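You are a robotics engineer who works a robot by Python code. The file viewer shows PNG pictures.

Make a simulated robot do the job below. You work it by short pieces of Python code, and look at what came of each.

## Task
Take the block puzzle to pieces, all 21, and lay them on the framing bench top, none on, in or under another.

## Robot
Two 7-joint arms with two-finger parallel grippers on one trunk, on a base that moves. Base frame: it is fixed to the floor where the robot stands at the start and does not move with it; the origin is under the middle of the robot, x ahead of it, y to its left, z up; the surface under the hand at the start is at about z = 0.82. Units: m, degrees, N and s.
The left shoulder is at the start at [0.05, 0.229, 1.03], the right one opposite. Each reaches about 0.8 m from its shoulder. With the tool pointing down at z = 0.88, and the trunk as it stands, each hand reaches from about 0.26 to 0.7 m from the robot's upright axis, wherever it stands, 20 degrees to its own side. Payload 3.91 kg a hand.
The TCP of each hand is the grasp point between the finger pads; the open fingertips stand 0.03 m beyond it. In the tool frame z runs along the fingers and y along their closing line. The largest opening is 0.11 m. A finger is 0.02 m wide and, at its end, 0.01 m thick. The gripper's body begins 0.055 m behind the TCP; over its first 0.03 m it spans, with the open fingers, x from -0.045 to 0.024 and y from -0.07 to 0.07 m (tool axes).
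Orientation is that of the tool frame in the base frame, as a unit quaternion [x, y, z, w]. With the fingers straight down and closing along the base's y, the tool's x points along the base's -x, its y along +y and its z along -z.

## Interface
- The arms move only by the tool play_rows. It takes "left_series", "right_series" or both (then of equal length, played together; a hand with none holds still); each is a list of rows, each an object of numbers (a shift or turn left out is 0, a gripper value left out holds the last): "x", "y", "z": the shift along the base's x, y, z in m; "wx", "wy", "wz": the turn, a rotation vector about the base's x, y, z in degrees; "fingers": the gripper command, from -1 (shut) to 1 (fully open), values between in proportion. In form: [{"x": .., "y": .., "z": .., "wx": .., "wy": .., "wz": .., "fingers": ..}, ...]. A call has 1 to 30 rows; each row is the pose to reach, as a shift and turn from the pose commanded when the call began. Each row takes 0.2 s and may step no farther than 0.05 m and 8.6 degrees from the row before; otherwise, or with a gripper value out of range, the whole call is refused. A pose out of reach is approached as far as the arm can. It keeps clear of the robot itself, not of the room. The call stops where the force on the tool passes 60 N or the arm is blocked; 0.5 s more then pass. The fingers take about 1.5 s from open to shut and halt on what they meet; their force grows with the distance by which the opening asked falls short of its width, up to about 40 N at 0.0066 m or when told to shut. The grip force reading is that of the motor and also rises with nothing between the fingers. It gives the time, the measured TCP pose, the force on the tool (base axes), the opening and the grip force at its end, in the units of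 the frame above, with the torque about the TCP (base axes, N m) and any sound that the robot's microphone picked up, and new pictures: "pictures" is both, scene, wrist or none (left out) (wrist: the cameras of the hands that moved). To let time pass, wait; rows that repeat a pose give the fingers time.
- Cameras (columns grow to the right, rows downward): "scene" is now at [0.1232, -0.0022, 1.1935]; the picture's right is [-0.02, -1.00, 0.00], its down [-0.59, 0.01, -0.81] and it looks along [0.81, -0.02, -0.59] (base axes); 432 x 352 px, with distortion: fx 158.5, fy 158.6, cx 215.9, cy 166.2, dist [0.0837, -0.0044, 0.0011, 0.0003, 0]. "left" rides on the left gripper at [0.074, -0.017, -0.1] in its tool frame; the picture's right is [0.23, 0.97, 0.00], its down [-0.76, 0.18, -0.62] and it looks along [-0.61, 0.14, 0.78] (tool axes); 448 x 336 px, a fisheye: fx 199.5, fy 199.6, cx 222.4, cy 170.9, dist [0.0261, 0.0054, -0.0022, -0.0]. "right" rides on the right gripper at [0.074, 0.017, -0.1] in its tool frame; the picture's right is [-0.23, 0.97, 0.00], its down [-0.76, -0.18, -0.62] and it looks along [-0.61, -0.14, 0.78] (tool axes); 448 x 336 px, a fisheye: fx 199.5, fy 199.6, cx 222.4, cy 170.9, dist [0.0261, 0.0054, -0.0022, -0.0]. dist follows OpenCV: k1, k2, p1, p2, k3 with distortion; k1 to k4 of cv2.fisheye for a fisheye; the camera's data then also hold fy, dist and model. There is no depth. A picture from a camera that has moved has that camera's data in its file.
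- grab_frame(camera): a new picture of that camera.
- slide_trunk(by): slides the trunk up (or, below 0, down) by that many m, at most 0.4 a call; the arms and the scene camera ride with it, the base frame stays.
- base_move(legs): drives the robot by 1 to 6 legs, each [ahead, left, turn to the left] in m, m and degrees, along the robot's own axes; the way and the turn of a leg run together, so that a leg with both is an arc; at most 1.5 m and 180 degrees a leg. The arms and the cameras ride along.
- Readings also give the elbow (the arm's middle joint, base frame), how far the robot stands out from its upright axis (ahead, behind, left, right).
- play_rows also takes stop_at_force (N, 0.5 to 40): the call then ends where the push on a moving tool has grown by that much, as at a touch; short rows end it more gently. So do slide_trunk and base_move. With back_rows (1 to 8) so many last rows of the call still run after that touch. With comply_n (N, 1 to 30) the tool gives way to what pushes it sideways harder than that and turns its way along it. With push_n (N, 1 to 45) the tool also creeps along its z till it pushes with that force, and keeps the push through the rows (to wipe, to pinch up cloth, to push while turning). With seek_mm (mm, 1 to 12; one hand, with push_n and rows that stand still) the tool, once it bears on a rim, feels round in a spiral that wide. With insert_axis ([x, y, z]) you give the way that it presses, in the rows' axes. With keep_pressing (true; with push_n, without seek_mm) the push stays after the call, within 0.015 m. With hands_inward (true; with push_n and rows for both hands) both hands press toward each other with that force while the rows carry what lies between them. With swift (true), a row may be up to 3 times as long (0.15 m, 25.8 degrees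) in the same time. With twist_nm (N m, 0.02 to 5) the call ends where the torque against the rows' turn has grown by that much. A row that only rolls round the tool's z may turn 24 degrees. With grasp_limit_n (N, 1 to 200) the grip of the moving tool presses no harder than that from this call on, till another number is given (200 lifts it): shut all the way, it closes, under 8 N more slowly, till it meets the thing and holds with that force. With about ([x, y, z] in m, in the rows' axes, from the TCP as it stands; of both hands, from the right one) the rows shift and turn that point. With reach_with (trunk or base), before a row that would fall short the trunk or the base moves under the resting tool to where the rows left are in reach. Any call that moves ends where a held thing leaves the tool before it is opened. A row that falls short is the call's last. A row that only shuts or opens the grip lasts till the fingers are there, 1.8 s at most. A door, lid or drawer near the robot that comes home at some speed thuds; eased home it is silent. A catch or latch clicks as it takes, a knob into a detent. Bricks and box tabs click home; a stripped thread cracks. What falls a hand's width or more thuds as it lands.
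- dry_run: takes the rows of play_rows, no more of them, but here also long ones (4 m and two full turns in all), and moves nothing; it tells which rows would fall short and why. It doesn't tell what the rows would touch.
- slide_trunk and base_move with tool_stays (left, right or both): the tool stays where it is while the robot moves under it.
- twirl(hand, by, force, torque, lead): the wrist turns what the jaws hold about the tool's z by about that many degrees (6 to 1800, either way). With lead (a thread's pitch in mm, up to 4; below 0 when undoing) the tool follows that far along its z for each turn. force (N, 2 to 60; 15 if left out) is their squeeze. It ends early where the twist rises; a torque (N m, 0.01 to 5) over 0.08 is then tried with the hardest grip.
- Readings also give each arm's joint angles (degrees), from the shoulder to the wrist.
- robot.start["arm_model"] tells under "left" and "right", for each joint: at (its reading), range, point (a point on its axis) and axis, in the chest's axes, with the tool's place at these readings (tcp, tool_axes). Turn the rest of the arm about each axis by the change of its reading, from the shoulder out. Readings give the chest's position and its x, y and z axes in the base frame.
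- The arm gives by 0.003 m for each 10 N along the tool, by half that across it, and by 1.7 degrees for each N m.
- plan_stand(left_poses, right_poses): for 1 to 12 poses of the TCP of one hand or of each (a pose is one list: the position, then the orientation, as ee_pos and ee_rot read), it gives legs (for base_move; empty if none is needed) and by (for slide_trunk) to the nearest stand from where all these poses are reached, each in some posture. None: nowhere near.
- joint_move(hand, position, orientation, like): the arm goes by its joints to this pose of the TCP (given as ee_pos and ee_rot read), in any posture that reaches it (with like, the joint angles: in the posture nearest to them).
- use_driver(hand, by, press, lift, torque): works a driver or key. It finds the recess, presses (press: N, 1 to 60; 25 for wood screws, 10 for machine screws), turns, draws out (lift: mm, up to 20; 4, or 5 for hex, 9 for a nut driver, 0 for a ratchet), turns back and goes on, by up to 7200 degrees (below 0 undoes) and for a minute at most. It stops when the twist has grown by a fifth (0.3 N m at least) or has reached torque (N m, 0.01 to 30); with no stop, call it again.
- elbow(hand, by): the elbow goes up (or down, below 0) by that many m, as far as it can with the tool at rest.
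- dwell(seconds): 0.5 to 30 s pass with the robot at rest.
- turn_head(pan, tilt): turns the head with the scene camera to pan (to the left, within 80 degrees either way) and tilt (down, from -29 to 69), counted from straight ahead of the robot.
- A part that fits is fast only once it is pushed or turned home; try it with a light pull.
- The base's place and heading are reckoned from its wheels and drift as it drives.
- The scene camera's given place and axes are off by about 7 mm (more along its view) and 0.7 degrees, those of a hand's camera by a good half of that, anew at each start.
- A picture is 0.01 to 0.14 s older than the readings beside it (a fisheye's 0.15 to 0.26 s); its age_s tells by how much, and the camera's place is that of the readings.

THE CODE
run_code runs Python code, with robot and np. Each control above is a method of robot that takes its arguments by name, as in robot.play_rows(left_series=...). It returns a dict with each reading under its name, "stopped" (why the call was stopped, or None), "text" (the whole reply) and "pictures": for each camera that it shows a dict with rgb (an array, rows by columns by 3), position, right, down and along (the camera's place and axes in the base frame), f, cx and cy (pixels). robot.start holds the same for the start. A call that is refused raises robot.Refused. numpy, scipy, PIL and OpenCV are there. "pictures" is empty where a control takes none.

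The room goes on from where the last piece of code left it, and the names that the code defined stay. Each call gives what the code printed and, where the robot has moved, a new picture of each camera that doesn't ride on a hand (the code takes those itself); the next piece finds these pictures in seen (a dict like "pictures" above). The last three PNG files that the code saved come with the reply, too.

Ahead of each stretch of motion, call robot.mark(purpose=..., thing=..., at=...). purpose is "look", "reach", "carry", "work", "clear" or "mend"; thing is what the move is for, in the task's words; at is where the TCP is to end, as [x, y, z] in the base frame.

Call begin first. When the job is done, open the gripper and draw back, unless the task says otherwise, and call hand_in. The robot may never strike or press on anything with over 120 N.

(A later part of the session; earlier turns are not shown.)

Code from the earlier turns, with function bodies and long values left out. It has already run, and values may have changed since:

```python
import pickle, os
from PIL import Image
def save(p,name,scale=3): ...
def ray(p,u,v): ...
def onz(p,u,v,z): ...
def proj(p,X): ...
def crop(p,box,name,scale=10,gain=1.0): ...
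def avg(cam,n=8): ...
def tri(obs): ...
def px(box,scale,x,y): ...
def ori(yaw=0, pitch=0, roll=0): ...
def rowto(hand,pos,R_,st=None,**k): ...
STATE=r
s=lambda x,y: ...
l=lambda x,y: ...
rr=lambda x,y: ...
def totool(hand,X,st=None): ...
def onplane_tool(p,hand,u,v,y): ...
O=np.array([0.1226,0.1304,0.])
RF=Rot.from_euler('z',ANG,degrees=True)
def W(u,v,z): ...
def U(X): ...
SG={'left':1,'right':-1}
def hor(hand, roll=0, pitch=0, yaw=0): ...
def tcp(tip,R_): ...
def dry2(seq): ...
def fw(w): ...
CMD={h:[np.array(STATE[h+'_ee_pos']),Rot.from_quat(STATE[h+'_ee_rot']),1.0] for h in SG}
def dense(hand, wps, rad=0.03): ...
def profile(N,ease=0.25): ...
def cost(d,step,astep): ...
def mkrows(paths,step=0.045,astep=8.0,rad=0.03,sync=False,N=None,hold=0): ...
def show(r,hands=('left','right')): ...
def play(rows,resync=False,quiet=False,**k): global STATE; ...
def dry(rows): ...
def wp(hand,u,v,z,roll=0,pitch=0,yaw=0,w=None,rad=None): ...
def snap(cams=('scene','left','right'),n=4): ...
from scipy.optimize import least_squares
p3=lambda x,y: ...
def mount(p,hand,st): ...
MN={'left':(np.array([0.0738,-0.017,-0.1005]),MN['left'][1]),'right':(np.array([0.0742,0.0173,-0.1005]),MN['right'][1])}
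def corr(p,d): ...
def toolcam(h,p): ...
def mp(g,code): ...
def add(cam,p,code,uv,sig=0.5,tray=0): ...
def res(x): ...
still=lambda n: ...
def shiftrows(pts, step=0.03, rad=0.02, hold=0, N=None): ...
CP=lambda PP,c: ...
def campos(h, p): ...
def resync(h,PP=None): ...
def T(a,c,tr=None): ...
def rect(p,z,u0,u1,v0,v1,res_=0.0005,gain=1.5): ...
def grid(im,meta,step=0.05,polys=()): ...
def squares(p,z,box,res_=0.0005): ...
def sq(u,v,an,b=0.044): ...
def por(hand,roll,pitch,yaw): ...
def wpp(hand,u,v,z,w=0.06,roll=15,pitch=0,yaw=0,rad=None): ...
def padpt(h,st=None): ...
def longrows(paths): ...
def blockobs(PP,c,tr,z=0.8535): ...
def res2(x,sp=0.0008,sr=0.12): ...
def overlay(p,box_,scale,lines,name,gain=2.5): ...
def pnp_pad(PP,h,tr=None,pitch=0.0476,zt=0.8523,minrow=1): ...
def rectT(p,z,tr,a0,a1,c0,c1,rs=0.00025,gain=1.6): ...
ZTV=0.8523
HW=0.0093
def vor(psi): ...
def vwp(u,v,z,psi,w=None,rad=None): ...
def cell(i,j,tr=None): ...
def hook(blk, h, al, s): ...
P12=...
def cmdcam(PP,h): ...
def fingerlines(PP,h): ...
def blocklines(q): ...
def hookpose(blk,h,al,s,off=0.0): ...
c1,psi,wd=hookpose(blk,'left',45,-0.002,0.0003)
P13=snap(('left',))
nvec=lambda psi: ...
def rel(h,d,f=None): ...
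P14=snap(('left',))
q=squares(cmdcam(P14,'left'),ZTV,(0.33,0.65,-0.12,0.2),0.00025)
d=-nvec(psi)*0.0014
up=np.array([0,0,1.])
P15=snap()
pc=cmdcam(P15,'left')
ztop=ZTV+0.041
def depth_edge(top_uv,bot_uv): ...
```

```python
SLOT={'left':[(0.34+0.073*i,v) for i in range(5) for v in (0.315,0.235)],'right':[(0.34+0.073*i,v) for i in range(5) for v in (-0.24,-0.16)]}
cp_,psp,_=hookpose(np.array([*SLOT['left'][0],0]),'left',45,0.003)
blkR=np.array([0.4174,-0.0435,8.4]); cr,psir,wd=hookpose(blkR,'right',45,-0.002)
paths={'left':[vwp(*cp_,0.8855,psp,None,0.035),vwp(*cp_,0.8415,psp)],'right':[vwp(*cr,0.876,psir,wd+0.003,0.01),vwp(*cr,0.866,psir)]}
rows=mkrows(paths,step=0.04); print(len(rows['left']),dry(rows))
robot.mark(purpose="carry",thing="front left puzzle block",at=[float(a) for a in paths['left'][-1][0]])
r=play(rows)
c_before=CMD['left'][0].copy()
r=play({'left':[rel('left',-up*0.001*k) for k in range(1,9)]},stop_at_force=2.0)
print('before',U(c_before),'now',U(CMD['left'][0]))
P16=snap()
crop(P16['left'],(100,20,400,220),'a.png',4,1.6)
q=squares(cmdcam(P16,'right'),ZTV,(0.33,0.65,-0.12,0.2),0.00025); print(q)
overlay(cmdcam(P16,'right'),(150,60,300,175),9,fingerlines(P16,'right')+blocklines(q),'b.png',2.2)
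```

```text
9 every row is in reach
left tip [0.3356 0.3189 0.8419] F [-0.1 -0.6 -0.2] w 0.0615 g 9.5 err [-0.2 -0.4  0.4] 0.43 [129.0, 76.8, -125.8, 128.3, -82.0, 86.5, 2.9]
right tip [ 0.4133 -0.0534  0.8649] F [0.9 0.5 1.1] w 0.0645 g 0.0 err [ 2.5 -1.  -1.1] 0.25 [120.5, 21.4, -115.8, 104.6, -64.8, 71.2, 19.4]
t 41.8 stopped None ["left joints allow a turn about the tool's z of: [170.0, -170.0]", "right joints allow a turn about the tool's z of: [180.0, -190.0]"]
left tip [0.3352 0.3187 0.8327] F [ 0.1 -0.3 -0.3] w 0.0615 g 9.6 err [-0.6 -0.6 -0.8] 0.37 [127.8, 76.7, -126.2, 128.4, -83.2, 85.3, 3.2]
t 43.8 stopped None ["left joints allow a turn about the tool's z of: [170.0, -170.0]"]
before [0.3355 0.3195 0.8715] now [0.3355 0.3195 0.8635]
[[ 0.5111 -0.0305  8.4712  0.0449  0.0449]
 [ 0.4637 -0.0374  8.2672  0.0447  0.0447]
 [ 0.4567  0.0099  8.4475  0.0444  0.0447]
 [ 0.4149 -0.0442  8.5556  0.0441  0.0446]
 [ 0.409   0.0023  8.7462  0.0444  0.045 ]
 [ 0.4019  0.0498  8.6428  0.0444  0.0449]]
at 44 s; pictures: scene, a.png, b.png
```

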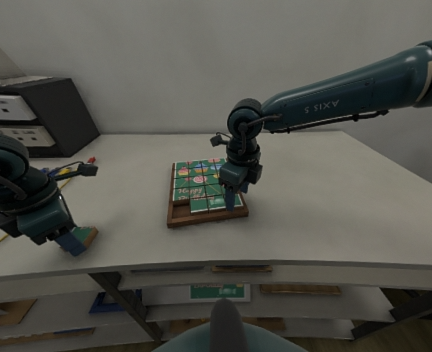

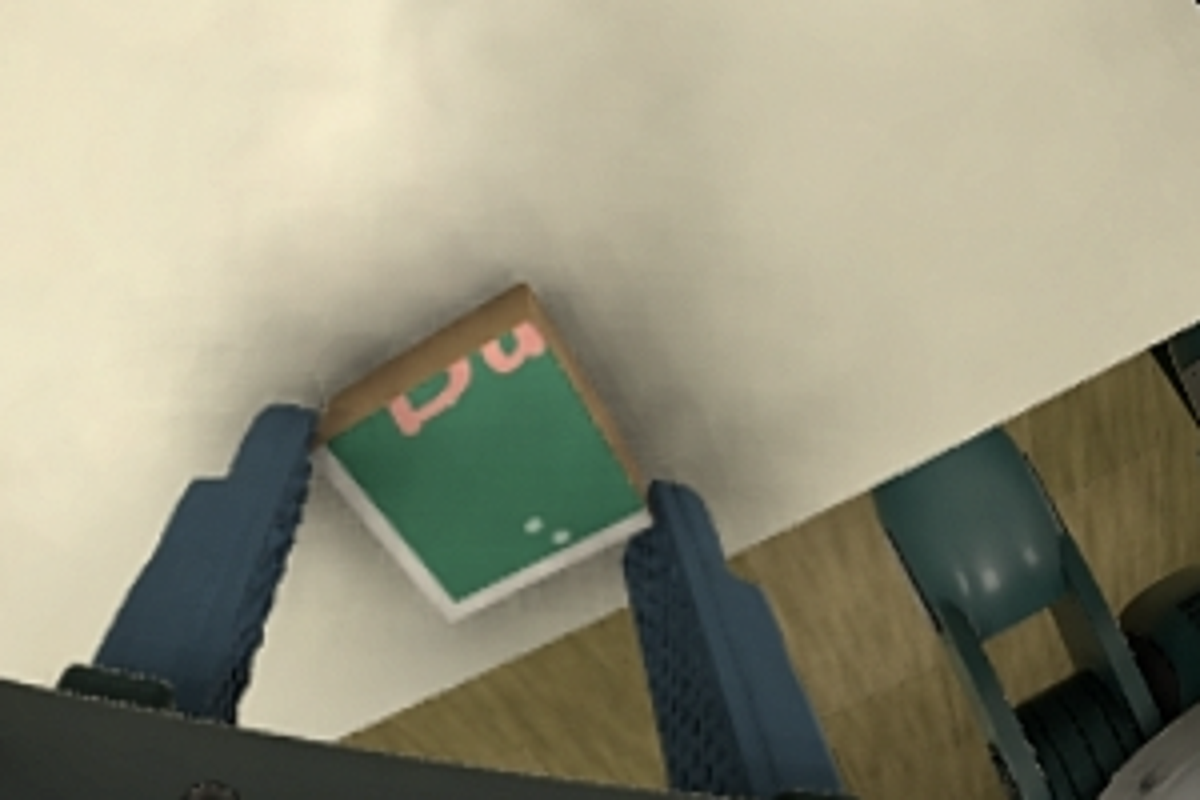

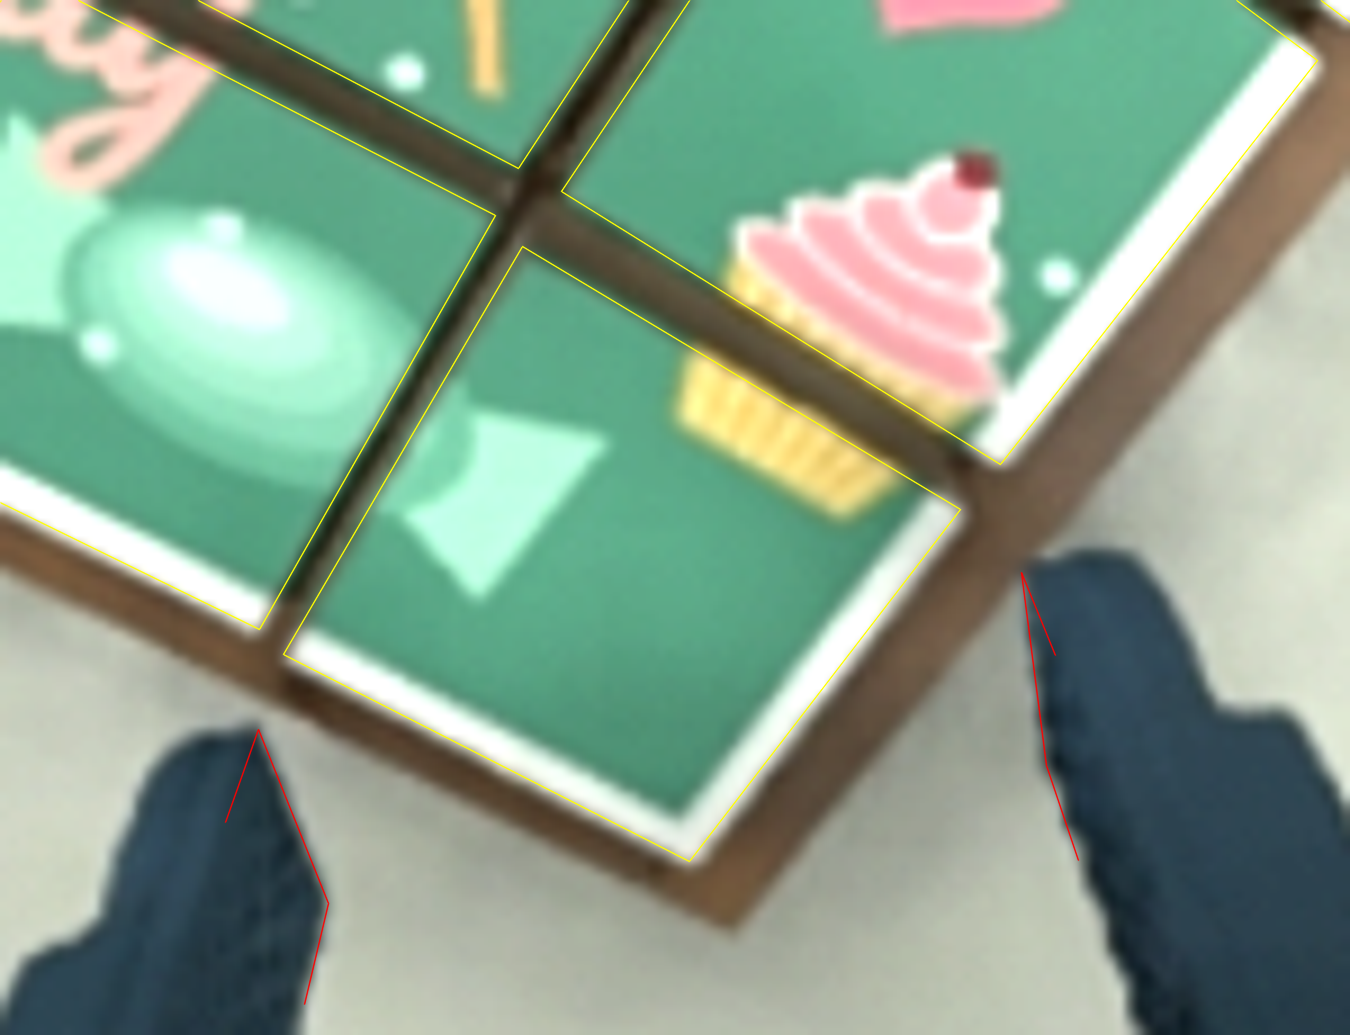

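```python
c_before=CMD['left'][0].copy()
r=play({'left':[rel('left',-up*0.001*k) for k in range(1,8)]},stop_at_force=2.0)
print('before',U(c_before),'now',U(CMD['left'][0]))
P17=snap()
print(U(campos('left',P17['left'])))
crop(P17['left'],(100,20,400,220),'a.png',4,1.6)
crop(P17['scene'],(40,190,130,270),'b.png',10,1.8)
```

```text
left tip [0.3349 0.3188 0.8322] F [ 0.2 -0.5  0.2] w 0.0615 g 9.6 err [-0.9 -0.4  5.7] 0.43 [127.6, 76.8, -126.2, 128.5, -83.3, 85.2, 3.2]
t 44.8 stopped stopped in row 3 (left hand): the force on the tool changed by as much as was asked; the commanded pose now lies on the row's line, as far along as the tool got ["left joints allow a turn about the tool's z of: [170.0, -170.0]", "stopped in row 3 (left hand): the force on the tool changed by as much as was asked; the commanded pose now lies on the row's line, as far along as the tool got"]
before [0.3355 0.3195 0.8635] now [0.3347 0.319  0.8622]
[0.336  0.3184 0.8627]
at 45 s; pictures: scene, a.png, b.png
```

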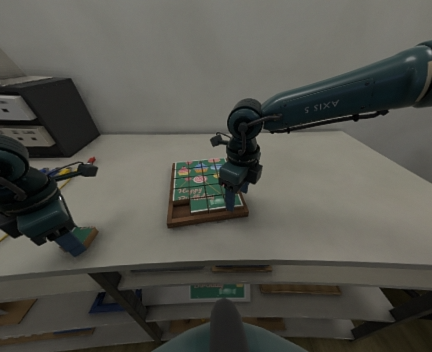

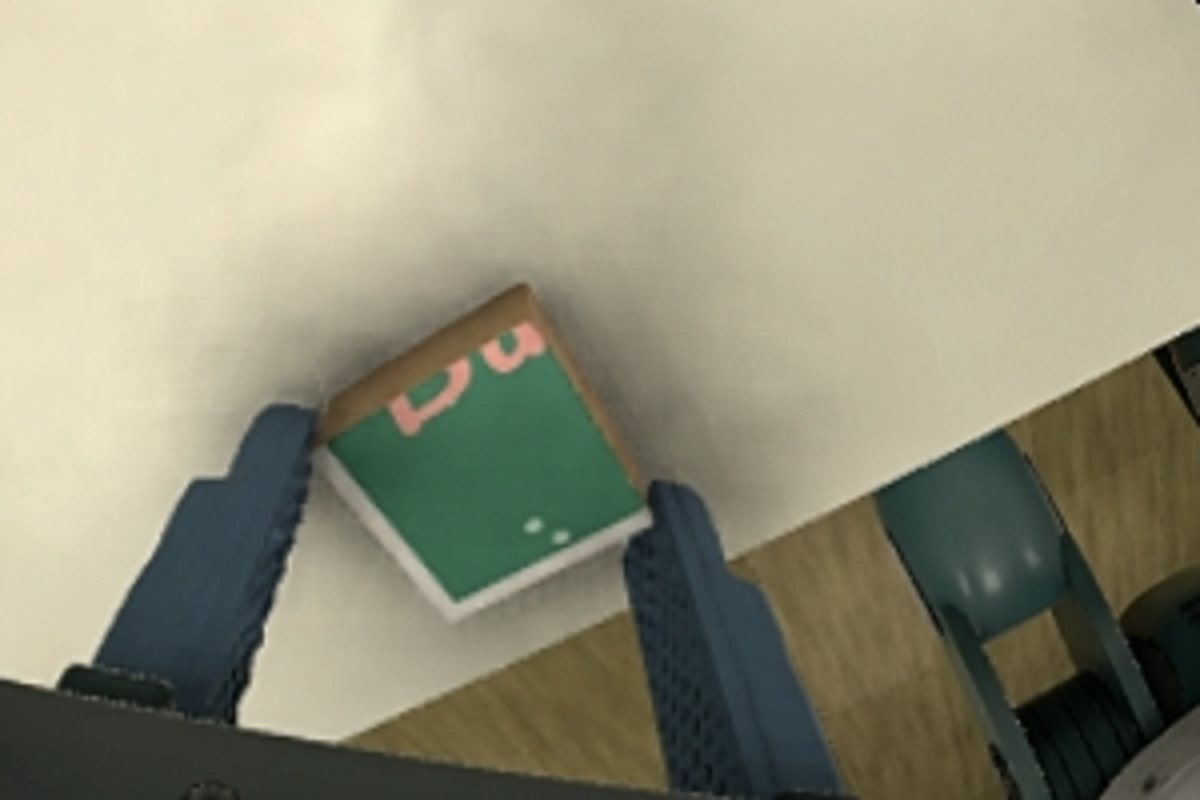

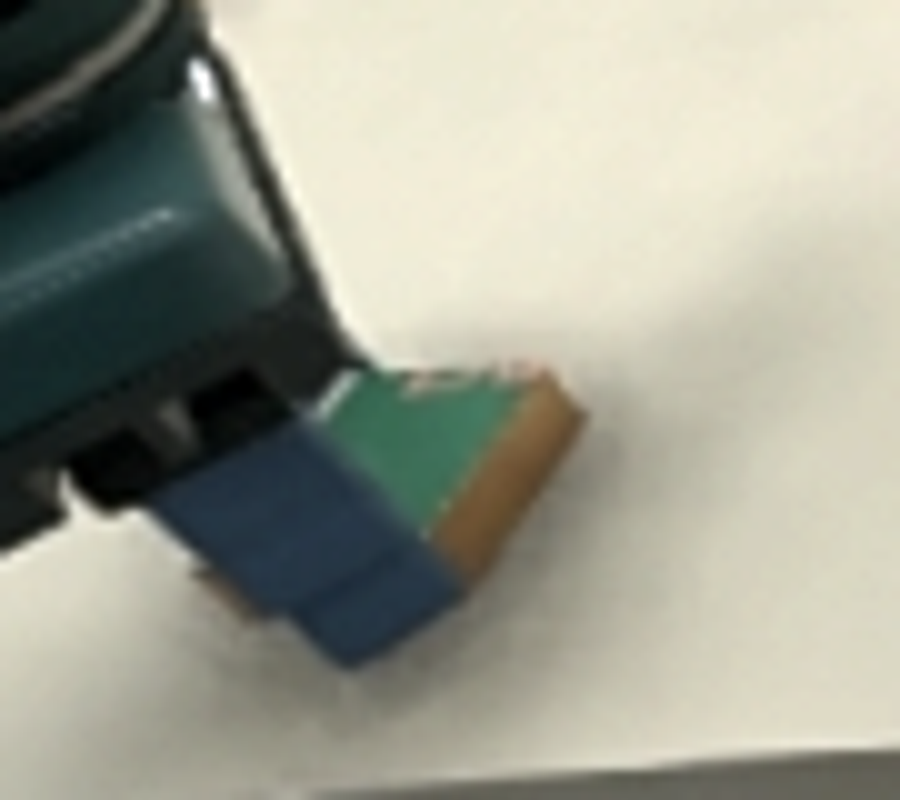

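```python
BW=0.044;PT=0.048;GAP=0.004;ZG=0.8445;ZP=0.8325;ZC=0.878;ZPRE=0.866
CMD['left'][0]=np.array([c_before[0],c_before[1],0.8625]); CMD['left'][1]=vor(psp)
LAST={}
def merge(a,b):
    # pad the shorter series with its last row
    out={**a,**b}; n=max(len(v) for v in out.values())
    return {h:v+[dict(v[-1]) for _ in range(n-len(v))] for h,v in out.items()}
def nearest(q,ref,tol=0.008):
    if len(q)==0: return None
    d=np.hypot(q[:,0]-ref[0],q[:,1]-ref[1]); k=d.argmin()
    return q[k] if d[k]<tol else None
def release_rows(h,w_open):
    f=fw(w_open); dz=ZC-(U(CMD[h][0])[2]-0.03)
    return {h:[rel(h,up*0,f),rel(h,up*0,f),rel(h,up*0,f)]+[rel(h,up*dz*k,f) for k in (0.06,0.22,0.48,0.74,0.92,1.0)]}
def hook_rows(h,blk,al,g1=GAP,g2=GAP,s_end=0.0052):
    a=np.radians(al)
    cl1=g1*np.cos(a)/2+0.0002; cl2=(g2*np.sin(a)/2+0.0002) if al>=44 else cl1
    off=(cl2-cl1)/2
    c1,psi,wd=hookpose(blk,h,al,-0.002,off); c2,_,_=hookpose(blk,h,al,s_end,off); wo=wd+cl1+cl2
    path={h:[vwp(*c1,0.858,psi,wo,0.003),vwp(*c1,ZG,psi,wo,0.002),vwp(*c2,ZG,psi,wo)]}
    rows=mkrows(path,step=0.0052)
    for q_ in rows[h]: q_['fingers']=fw(wo) if abs(wo-STATE[h+'_width'])>0.0008 else CMD[h][2]
    rows[h]+=[dict(rows[h][-1])]
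    LAST[h]=dict(psi=psi,al=al,wd=wd,blk=blk,kind='hook')
    return rows,path[h][-1][0]
def grip(h,rows,other=None,at=None,thing='puzzle block'):
    if other: rows=merge(rows,other)
    rows={k:v+[dict(v[-1])] for k,v in rows.items()}; rows[h][-1]['fingers']=-1
    robot.mark(purpose="reach",thing=thing,at=[float(a) for a in at])
    r=play(rows,grasp_limit_n=8); print('expected width',round(LAST[h]['wd'],4)); return r
def view(h,name='a.png',z=None,sc=6):
    PP=snap((h,)); pc=cmdcam(PP,h); q=squares(pc,ZTV if z is None else z,(0.33,0.68,-0.12,0.2),0.00025)
    overlay(pc,(140,50,310,180),sc,fingerlines(PP,h)+(blocklines(q) if z is None else []),name,2.0); return PP,q
blk=np.array([0.4149,-0.0442,8.5])
rows,at=hook_rows('right',blk,45,0.003,0.005)
r=grip('right',rows,release_rows('left',0.072),at,'front right puzzle block')
PP,q=view('right'); print(q)
```

```text
right tip [ 0.415  -0.0481  0.8439] F [-1.9 -4.   3.5] w 0.0622 g 7.5 err [ 2.3 -0.5 -0.6] 0.27 [118.2, 20.1, -116.8, 104.0, -66.7, 69.6, 20.0]
left tip [0.3338 0.318  0.8772] F [-0.3 -0.   0.4] w 0.0725 g 0.0 err [-2.  -1.2 -0.8] 0.41 [128.2, 76.8, -117.1, 127.2, -77.4, 92.8, 3.1]
t 52.1 stopped None ["left joints allow a turn about the tool's z of: [170.0, -170.0]", "right joints allow a turn about the tool's z of: [170.0, -190.0]"]
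expected width 0.0622
[[ 0.5117 -0.0301  8.1301  0.0445  0.0443]
 [ 0.4644 -0.0368  8.427   0.0444  0.0442]
 [ 0.4576  0.0105  8.2128  0.0442  0.0442]
 [ 0.4162 -0.0429  8.2594  0.0428  0.0434]
 [ 0.41    0.0023  9.3955  0.0447  0.0452]
 [ 0.4033  0.0501  8.6955  0.044   0.0445]]
at 54 s; pictures: scene, a.png
```

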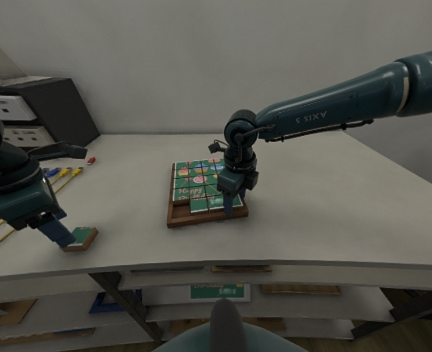

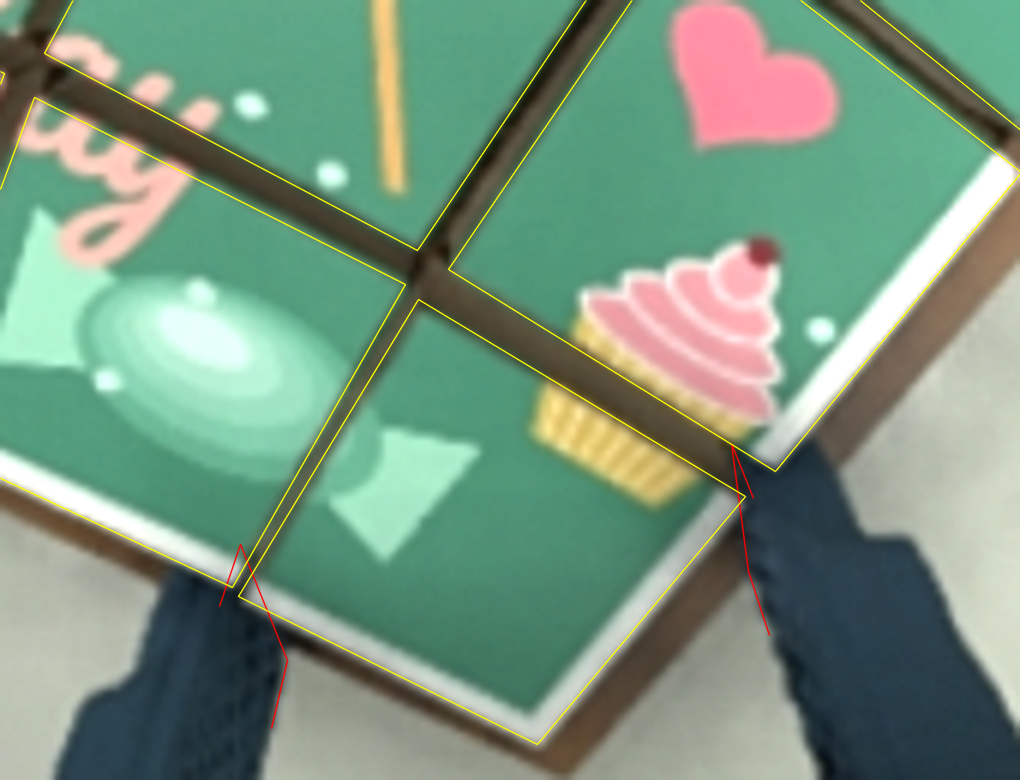

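```python
def toplines(PP,h):
    pos,Rt=PP[h]['cmd'][h]; w=PP[h]['state'][h+'_width']; zz=pos[2]-ZTV
    return [(pos+Rt.apply([[HW,y+np.sign(y)*0.009,zz],[HW,y,zz],[-HW,y,zz]]),(255,0,255)) for y in (-w/2,w/2)]
pc=cmdcam(PP,'right')
overlay(pc,(160,130,205,170),20,toplines(PP,'right'),'a.png',3)
overlay(pc,(245,108,290,148),20,toplines(PP,'right'),'b.png',3)
print(STATE['right_ft_torque'],STATE['right_wrist_force'])
```

```text
[-0.02, 0.06, 0.11] [-2.2, -3.9, 3.5]
at 54 s; pictures: a.png, b.png
```

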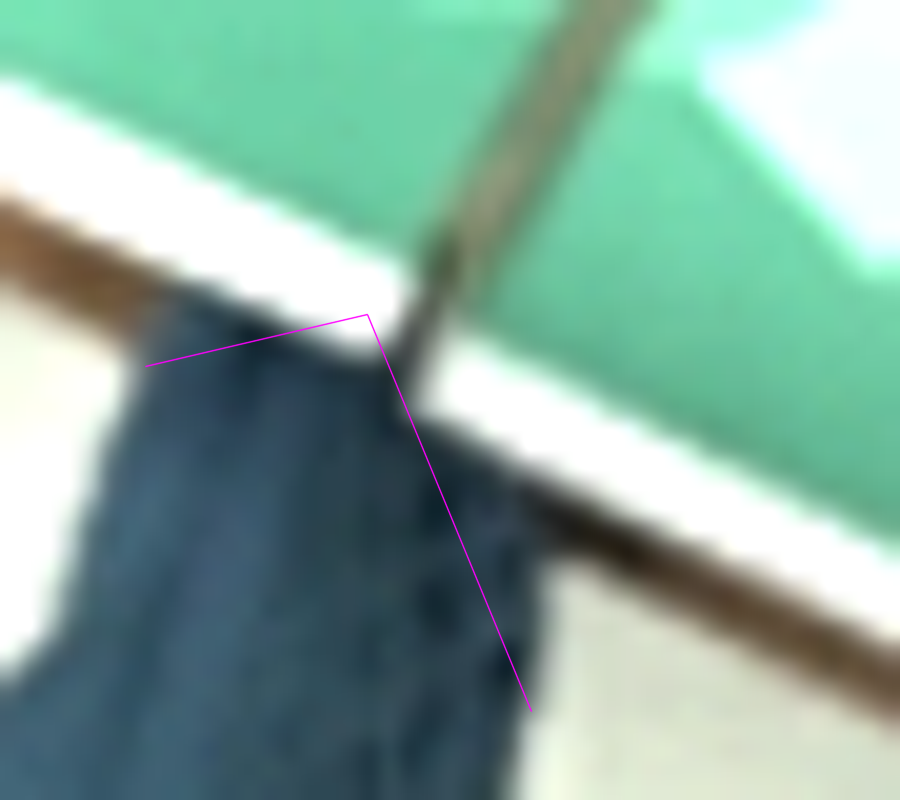

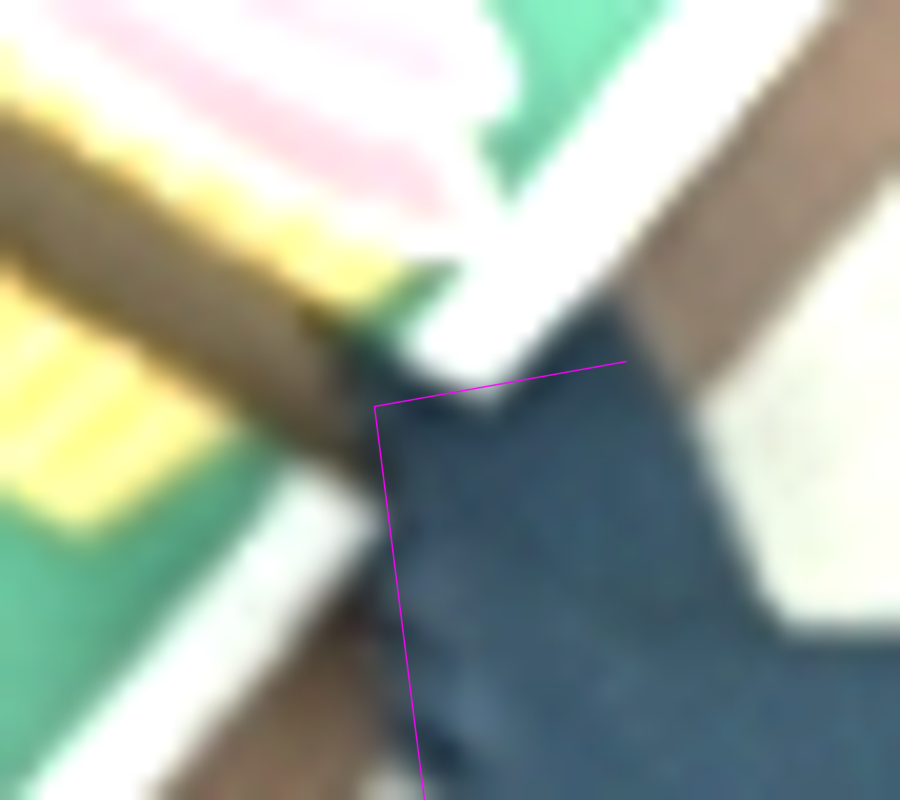

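```python
d=-nvec(LAST['right']['psi'])*0.0036
robot.mark(purpose="mend",thing="front right puzzle block",at=[float(a) for a in CMD['right'][0]+d])
r=play({'right':[rel('right',d*0.5+up*0.0005),rel('right',d+up*0.001)]})
def view(h,name='a.png',sc=6,box_=(140,50,310,180)):
    PP=snap((h,)); pc=cmdcam(PP,h); q=squares(pc,ZTV,(0.33,0.68,-0.12,0.2),0.00025)
    overlay(pc,box_,sc,toplines(PP,h),name,2.2); return PP,q
PP,q=view('right',sc=8,box_=(150,90,300,180)); print(q)
```

```text
right tip [ 0.4137 -0.0496  0.8437] F [5.2 1.4 0.8] w 0.0616 g 5.8 err [ 3.   0.8 -1.8] 0.26 [118.4, 20.6, -116.8, 104.6, -67.1, 69.2, 20.5]
t 55.1 stopped None ["right joints allow a turn about the tool's z of: [170.0, -190.0]"]
[[ 0.5096 -0.0327  8.2858  0.0448  0.0445]
 [ 0.462  -0.0397  8.5518  0.0446  0.0445]
 [ 0.4551  0.0081  8.1981  0.0445  0.0443]
 [ 0.4134 -0.0459  8.1301  0.0432  0.0441]
 [ 0.4076  0.0006  8.1301  0.0446  0.0447]
 [ 0.4006  0.0479  8.5308  0.0444  0.0449]]
at 55 s; pictures: scene, a.png
```

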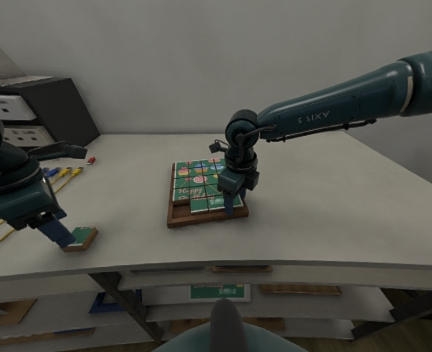

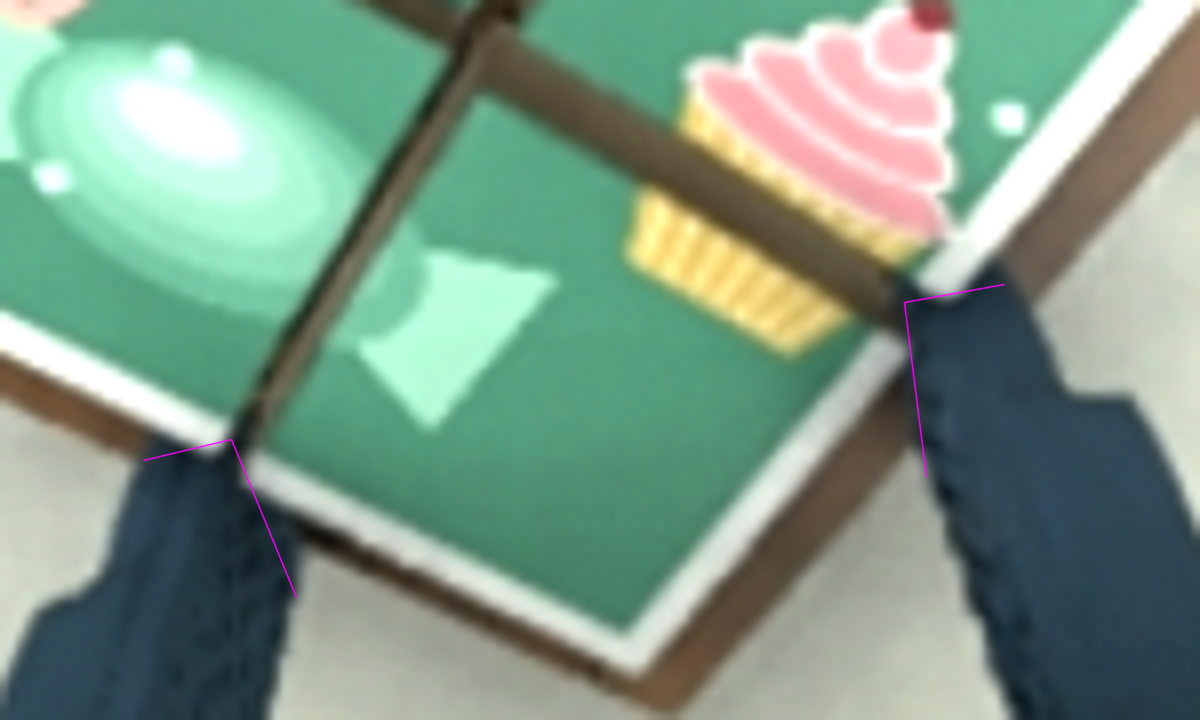

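```python
def cost(d,step,astep):
    t,X,Rr,F=d
    if step is None:
        step=np.interp(X[1:,2]-0.03,[0.834,0.852,0.864,0.876],[0.007,0.012,0.018,0.044])
    dp=np.linalg.norm(np.diff(X,axis=0),axis=1)/step
    da=np.degrees((Rr[1:]*Rr[:-1].inv()).magnitude())/astep
    df=np.abs(np.diff(F))/0.27
    return np.maximum(np.maximum(dp,da),df)+1e-9
NEXT={'left':1,'right':0}
def carry_path(h):
    L_=LAST[h]; F=np.array(STATE[h+'_wrist_force'])*[1,1,0]
    d=F*0.00033 if np.linalg.norm(F)>1.5 else np.zeros(3)
    p0=CMD[h][0]+d; slot=np.array([*SLOT[h][NEXT[h]],0.]); NEXT[h]+=1
    if L_['kind']=='hook': c,ps,_=hookpose(slot,h,L_['al'],0.003)
    else: c,ps=slot[:2],-SG[h]*L_['al']
    return [(p0+up*0.0015,CMD[h][1],None,0.001),(np.array([p0[0],p0[1],ZC+0.032]),CMD[h][1],None,0.012),vwp(*c,ZC+0.002,ps,None,0.02),vwp(*c,ZP-0.0002,ps)]
def pre_path(h,blk,al,kind='hook'):
    if kind=='hook': c,ps,wd=hookpose(blk,h,al,-0.002); wo=wd+0.0012
    else: c,ps,wo=blk[:2],blk[2]-SG[h]*al,0.058
    return [vwp(*c,ZC+0.002,ps,wo,0.015),vwp(*c,ZPRE,ps)]
def travel(hc,nxt=None):
    paths={hc:carry_path(hc)}
    if nxt: paths[nxt[0]]=pre_path(*nxt)
    rows=mkrows(paths,step=None); t=dry(rows); print(len(rows[hc]),t)
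    if not t.startswith('every'): NEXT[hc]-=1; return None
    if nxt:
        f=paths[nxt[0]][0][2]
        for q_ in rows[nxt[0]]: q_['fingers']=f
    for q_ in rows[hc]: q_.pop('fingers')
    robot.mark(purpose="carry",thing="puzzle block",at=[float(a) for a in paths[hc][-1][0]])
    return play(rows)
def look(hp,hc=None,name='a.png'):
    PP=snap(tuple(h for h in (hp,hc) if h)); ims=[];q=None
    if hp:
        pc=cmdcam(PP,hp); q=squares(pc,ZTV,(0.33,0.68,-0.12,0.2),0.00025); print(q)
        overlay(pc,(140,40,310,180),5,blocklines(q),'t.png',2.0); ims.append(np.array(Image.open('t.png')))
    if hc:
        im=Image.fromarray(np.clip(PP[hc]['rgb']*1.6,0,255).astype(np.uint8)).crop((110,0,334,280)).resize((560,700),Image.BICUBIC); ims.append(np.array(im))
    os.remove('t.png') if os.path.exists('t.png') else None
    Image.fromarray(np.hstack(ims)).save(name); return PP,q
TR=np.array([0.5005,0.0412,8.3])
r=travel('right',('left',cell(0,1),35))
PP,q=look('left','right')
```

```text
13 every row is in reach
right tip [ 0.3387 -0.2444  0.8318] F [0.4 1.2 2.5] w 0.0616 g 5.6 err [ 3.  -0.1 -0.5] 0.27 [123.6, 64.4, -123.0, 131.5, -81.0, 79.2, 17.8]
left tip [0.386  0.0559 0.8644] F [ 0.2 -0.1 -0.6] w 0.0575 g 0.0 err [ 0.1 -0.1 -1.6] 0.41 [117.7, 22.8, -110.5, 109.1, -68.0, 74.0, 51.3]
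t 57.9 stopped None ["left joints allow a turn about the tool's z of: [230.0, -150.0]", "right joints allow a turn about the tool's z of: [150.0, -190.0]"]
[[0.4914 0.1125 8.7462 0.0438 0.0438]
 [0.4583 0.0127 8.2594 0.0432 0.0439]
 [0.4515 0.0593 8.4404 0.0433 0.0437]
 [0.4444 0.1055 8.7462 0.0439 0.0437]
 [0.4117 0.0051 8.4889 0.0431 0.0441]
 [0.4048 0.0513 9.0132 0.0428 0.0434]]
at 58 s; pictures: scene, a.png
```

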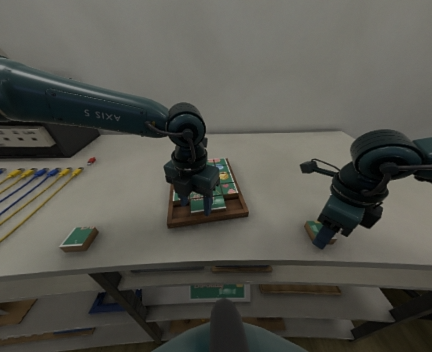

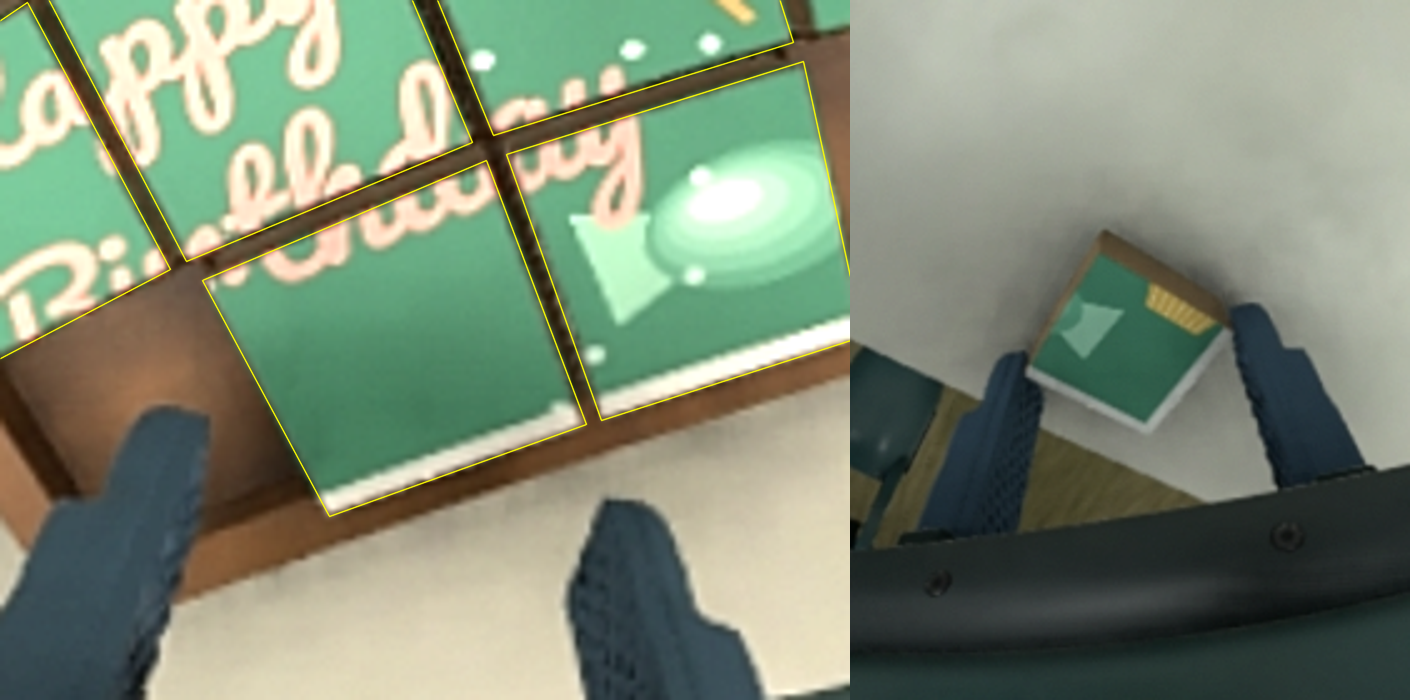

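```python
from scipy.ndimage import gaussian_filter1d, map_coordinates
def edgefit(pc,z,blk,search=0.0016):
    # offsets of the four top edges from the given square, by strongest colour change
    img=pc['rgb'].astype(float); out=[]
    ts=np.linspace(-0.017,0.017,35); rs=np.arange(-0.004,0.00401,0.0001)
    for k,(na,nc) in enumerate(((1,0),(0,1),(-1,0),(0,-1))):
        TT,RR=np.meshgrid(ts,rs,indexing='ij')
        a=na*(BW/2+RR)-nc*TT; c=nc*(BW/2+RR)+na*TT
        u,v=T(a.ravel(),c.ravel(),blk); uv=proj(pc,O+RF.apply(np.stack([u,v,np.full(u.size,z)],1)))
        pr=np.stack([map_coordinates(img[...,ch],[uv[:,1],uv[:,0]],order=3,mode='nearest') for ch in range(3)],1).reshape(len(ts),len(rs),3)
        g=-gaussian_filter1d(pr[...,1]+0.4*pr[...,2],2.0,axis=1,order=1)
        g=g/(np.abs(g).max(1,keepdims=True)+1e-6); m=np.abs(rs)<=search
        e=[rs[m][gaussian_filter1d(g[sl].mean(0),1)[m].argmax()] for sl in (slice(0,17),slice(18,35))]
        out.append(e)
    return np.array(out)
def refine(pc,z,blk):
    e=edgefit(pc,z,blk); m=e.mean(1)
    u,v=T((m[0]-m[2])/2,(m[1]-m[3])/2,blk); dth=-np.degrees(np.median(e[:,1]-e[:,0])/0.018)
    return np.array([u,v,blk[2]+dth,BW+m[0]+m[2],BW+m[1]+m[3]])
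for n,PQ,h in (('P12',P12,'left'),('P13',P13,'left'),('P16',P16,'right'),('now',PP,'left')):
    pc=cmdcam(PQ,h); q=squares(pc,ZTV,(0.33,0.68,-0.12,0.2),0.00025)
    print(n,'cam-derived err',RF.inv().apply(PQ[h]['position']-PQ[h]['cmd'][h][1].apply(MN[h][0])-PQ[h]['cmd'][h][0])*1000)
    print(np.array([refine(pc,ZTV,[a[0],a[1],8.3]) for a in q]))
```

```text
P12 cam-derived err [ 0.6168 -0.6849 -0.1   ]
[[ 0.4934  0.112   8.1408  0.0446  0.0448]
 [ 0.4519  0.0589  7.9817  0.0436  0.0438]
 [ 0.4452  0.1063  8.1408  0.0437  0.044 ]
 [ 0.417  -0.0427  8.3     0.0436  0.0436]
 [ 0.4113  0.0039  8.3     0.0437  0.0434]
 [ 0.4045  0.0522  8.1408  0.0437  0.0437]
 [ 0.3968  0.0978  8.4592  0.0437  0.0455]]
P13 cam-derived err [-0.1331  0.3935 -1.1   ]
[[0.4947 0.1111 8.3    0.0441 0.0447]
 [0.4538 0.058  8.3    0.0437 0.044 ]
 [0.4469 0.1053 8.3    0.0437 0.0438]
 [0.413  0.0026 8.4592 0.0439 0.0438]
 [0.4061 0.051  8.4592 0.0438 0.0437]
 [0.3985 0.0966 8.3    0.0437 0.0457]]
P16 cam-derived err [0.7878 0.214  0.2   ]
[[ 0.5116 -0.0304  8.7775  0.0446  0.0449]
 [ 0.4636 -0.0374  8.3     0.044   0.0448]
 [ 0.4567  0.0096  8.4592  0.0439  0.0445]
 [ 0.4146 -0.0441  8.4592  0.0443  0.0456]
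 [ 0.4088  0.0022  8.4592  0.0444  0.0441]
 [ 0.4018  0.0497  8.3     0.0444  0.044 ]]
now cam-derived err [0.5224 0.1822 0.4   ]
[[0.4914 0.1125 8.6183 0.0432 0.0434]
 [0.4587 0.0129 9.0958 0.0441 0.0436]
 [0.4513 0.0593 8.4592 0.0431 0.0435]
 [0.4445 0.1055 8.7775 0.0432 0.0434]
 [0.4115 0.0055 8.6183 0.0432 0.044 ]
 [0.4047 0.0514 8.7775 0.0431 0.0435]]
at 58 s; pictures: none, as the robot has not moved
```

```python
def measure(PP,h,ref,nb=None):
    pc=cmdcam(PP,h); q=squares(pc,ZTV,(0.33,0.70,-0.14,0.22),0.00025)
    f=np.array([refine(pc,ZTV,[a[0],a[1],TR[2]]) for a in q]) if len(q) else np.zeros((0,5))
    sz=np.median(f[:,3:5]) if len(f) else 0.0438
    zt=ZTV-0.7*np.clip(0.0438/sz-1,-0.02,0.02)*(pc['position'][2]-ZTV)
    q=squares(pc,zt,(0.33,0.70,-0.14,0.22),0.00025); out=[]
    for rf in (ref,nb):
        if rf is None: out.append(None); continue
        a=nearest(q,rf)
        if a is None: out.append(None); continue
        b=refine(pc,zt,[a[0],a[1],TR[2]]); good=np.abs(b[3:5]-0.0438)<0.0008
        # per axis: edge fit where its size is right, else the mask's centre
        da=np.array(T(b[0]-a[0],b[1]-a[1],(0,0,-TR[2])))*good*0.7
        out.append(np.array([*T(da[0],da[1],(a[0],a[1],TR[2])),(a[2]+b[2]+TR[2])/3]))
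    print('size',round(sz,4),'dz',round(zt-ZTV,4),'target',out[0],'neighbour',out[1],'expected',ref)
    return out[0],out[1],zt
def hook_rows(h,blk,al,zt,g1=GAP,s_end=0.005,cl1=None):
    a=np.radians(al); wo=STATE[h+'_width']; _,_,wd=hookpose(blk,h,al,0.003)
    if cl1 is None: cl1=float(np.clip(0.3*g1*np.cos(a),0.0005,0.0009))
    if al>=44: cl1=min(cl1,(wo-wd)/2)
    off=(wo-wd)/2-cl1; zg=ZG+zt-ZTV
    c1,psi,wd=hookpose(blk,h,al,-0.002,off); c2,_,_=hookpose(blk,h,al,s_end,off)
    path={h:[vwp(*c1,0.858,psi,None,0.003),vwp(*c1,zg,psi,None,0.002),vwp(*c2,zg,psi)]}
    rows=mkrows(path,step=0.0052)
    for q_ in rows[h]: q_.pop('fingers')
    rows[h]+=[dict(rows[h][-1])]
    LAST[h]=dict(psi=psi,al=al,wd=wd,blk=blk,kind='hook'); print('gap',round(g1,4),'cl1',round(cl1,4),'cl2',round(wo-wd-cl1,4))
    return rows,path[h][-1][0]
gapof=lambda b,n:abs(T(b[0]-n[0],b[1]-n[1],(0,0,-TR[2]))[1])-0.0438
blk,nb,zt=measure(PP,'left',cell(0,1),cell(0,2))
rows,at=hook_rows('left',blk,35,zt,gapof(blk,nb),0.0042)
robot.mark(purpose="reach",thing="puzzle block",at=[float(a) for a in at])
r=play(merge(rows,release_rows('right',0.072)))
PP,q=view('left',sc=8,box_=(150,90,300,180)); print(q)
```

```text
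size 0.0434 dz -0.0008 target [0.4044 0.0515 8.5548] neighbour [0.4113 0.0052 8.5047] expected [0.402  0.0511 8.3   ]
gap 0.003 cl1 0.0007 cl2 0.001
left tip [0.3937 0.053  0.8439] F [-1.5  0.7  1.8] w 0.0575 g 0.0 err [-0.1 -0.7  0.2] 0.36 [115.2, 22.0, -112.0, 108.2, -70.4, 72.0, 51.6]
right tip [ 0.337  -0.2444  0.8763] F [0.1 0.3 0.9] w 0.0716 g 0.1 err [ 1.3 -0.  -1.7] 0.27 [128.2, 64.6, -118.3, 130.2, -74.0, 85.3, 16.5]
t 60.0 stopped None ["left joints allow a turn about the tool's z of: [220.0, -150.0]", "right joints allow a turn about the tool's z of: [160.0, -190.0]"]
[[0.4935 0.1126 8.427  0.0444 0.0444]
 [0.4596 0.0115 8.2072 0.0439 0.0441]
 [0.4529 0.0586 8.3057 0.0439 0.0445]
 [0.446  0.1057 8.7462 0.0445 0.0444]
 [0.4128 0.0039 7.9893 0.0435 0.0441]
 [0.4069 0.0508 8.9149 0.0406 0.0435]]
at 60 s; pictures: scene, a.png
```

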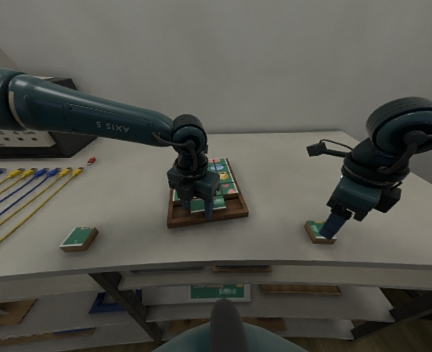

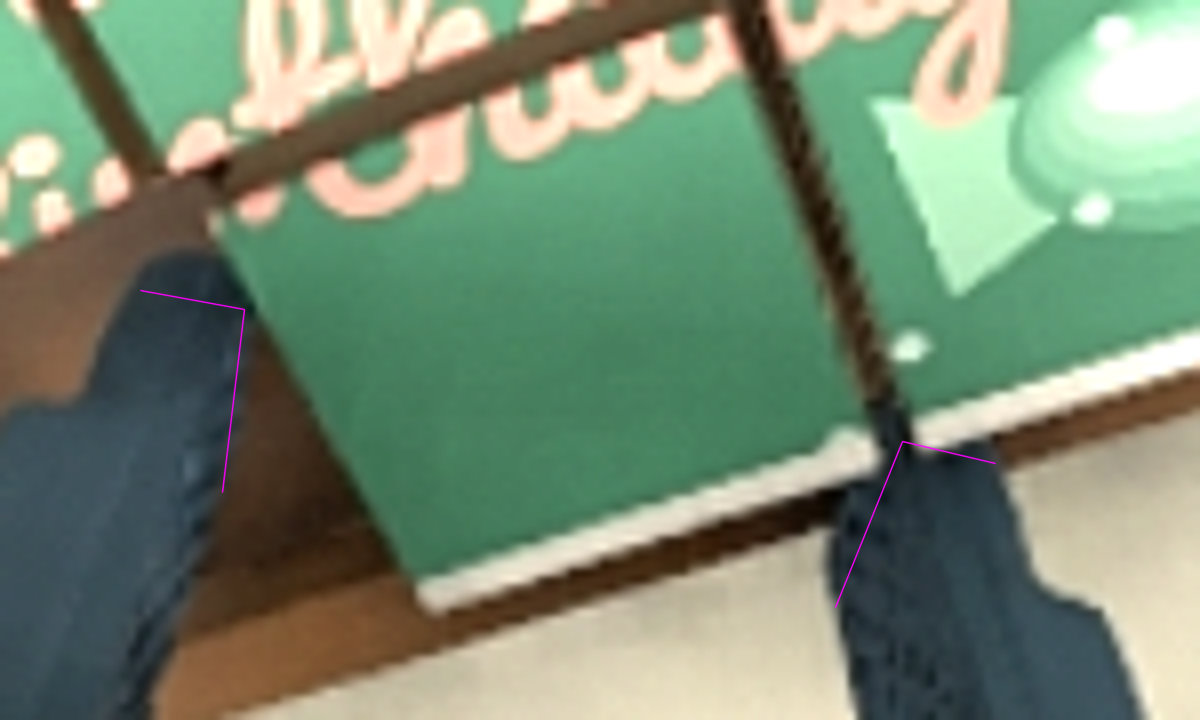

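```python
r=play({'left':[rel('left',up*0,-1)]},grasp_limit_n=8); print(LAST['left']['wd'])
PP,q=view('left',sc=8,box_=(150,90,300,180)); print(q)
```

```text
left tip [0.3934 0.0526 0.844 ] F [-3.6  1.   3.1] w 0.054 g 6.9 err [-0.4 -1.2  0.3] 0.29 [115.2, 21.8, -112.0, 108.1, -70.4, 72.1, 51.9]
t 61.1 stopped None ["left joints allow a turn about the tool's z of: [220.0, -150.0]"]
0.05581470452013319
[[0.4937 0.1126 8.427  0.0442 0.0441]
 [0.4598 0.0119 7.8533 0.0437 0.0442]
 [0.4531 0.0589 8.2759 0.0439 0.0443]
 [0.4463 0.1057 8.1301 0.0442 0.0442]
 [0.4129 0.0041 7.9269 0.0435 0.0442]]
at 61 s; pictures: scene, a.png
```

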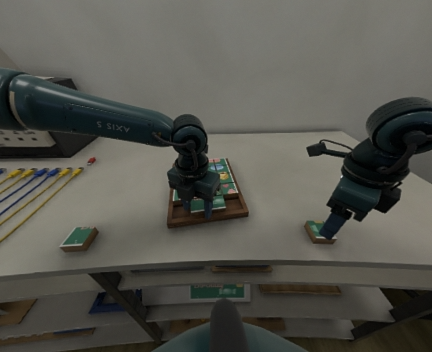

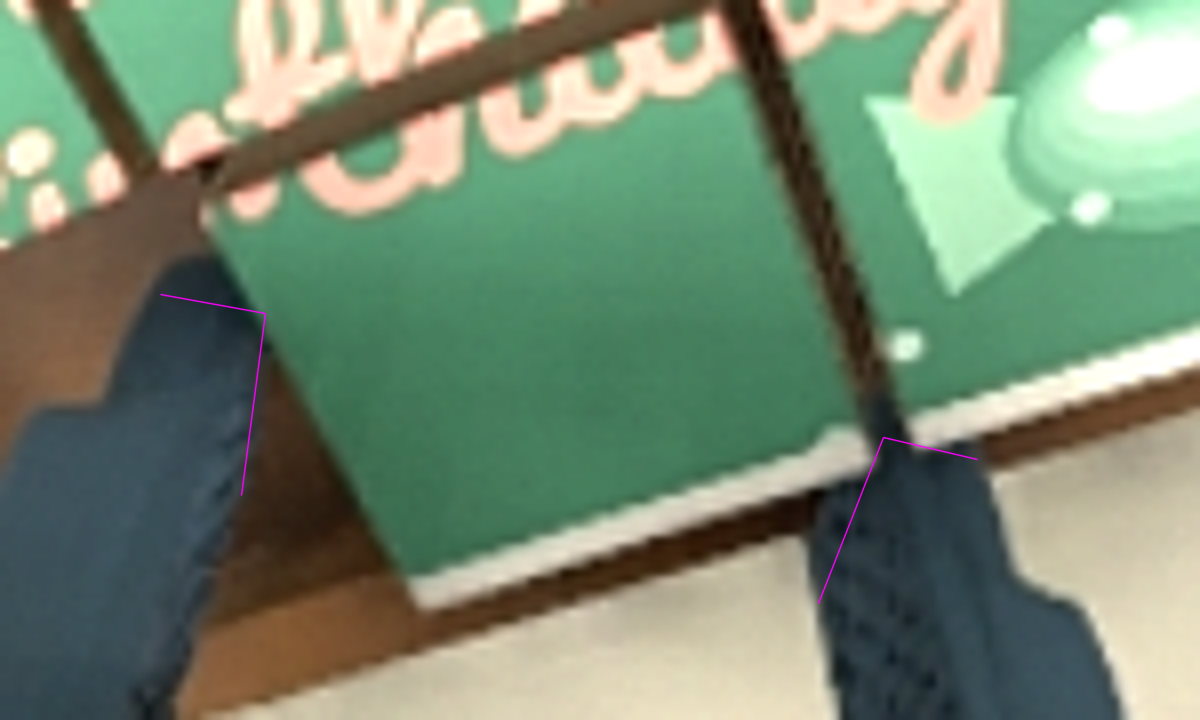

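```python
F=np.array(STATE['left_wrist_force'])*[1,1,0]; d=F*0.00033
robot.mark(purpose="carry",thing="puzzle block",at=[float(a) for a in W(*SLOT['left'][1],ZP+0.03)])
r=play({'left':[rel('left',d+up*z) for z in (0.002,0.007,0.015,0.024,0.031,0.034)]})
PP=snap(('left',)); crop(PP['left'],(130,50,320,185),'a.png',6,2)
```

```text
left tip [0.3919 0.0544 0.8701] F [0.2 0.4 0. ] w 0.0411 g 0.1 err [-0.7  0.3 -7.6] 0.24 [118.6, 22.3, -110.7, 107.7, -66.8, 74.4, 50.6]
t 62.7 stopped stopped in row 6 (left hand): the held thing left the tool; the commanded pose is now the measured one ["left joints allow a turn about the tool's z of: [220.0, -150.0]", 'stopped in row 6 (left hand): the held thing left the tool; the commanded pose is now the measured one']
at 64 s; pictures: scene, a.png
```

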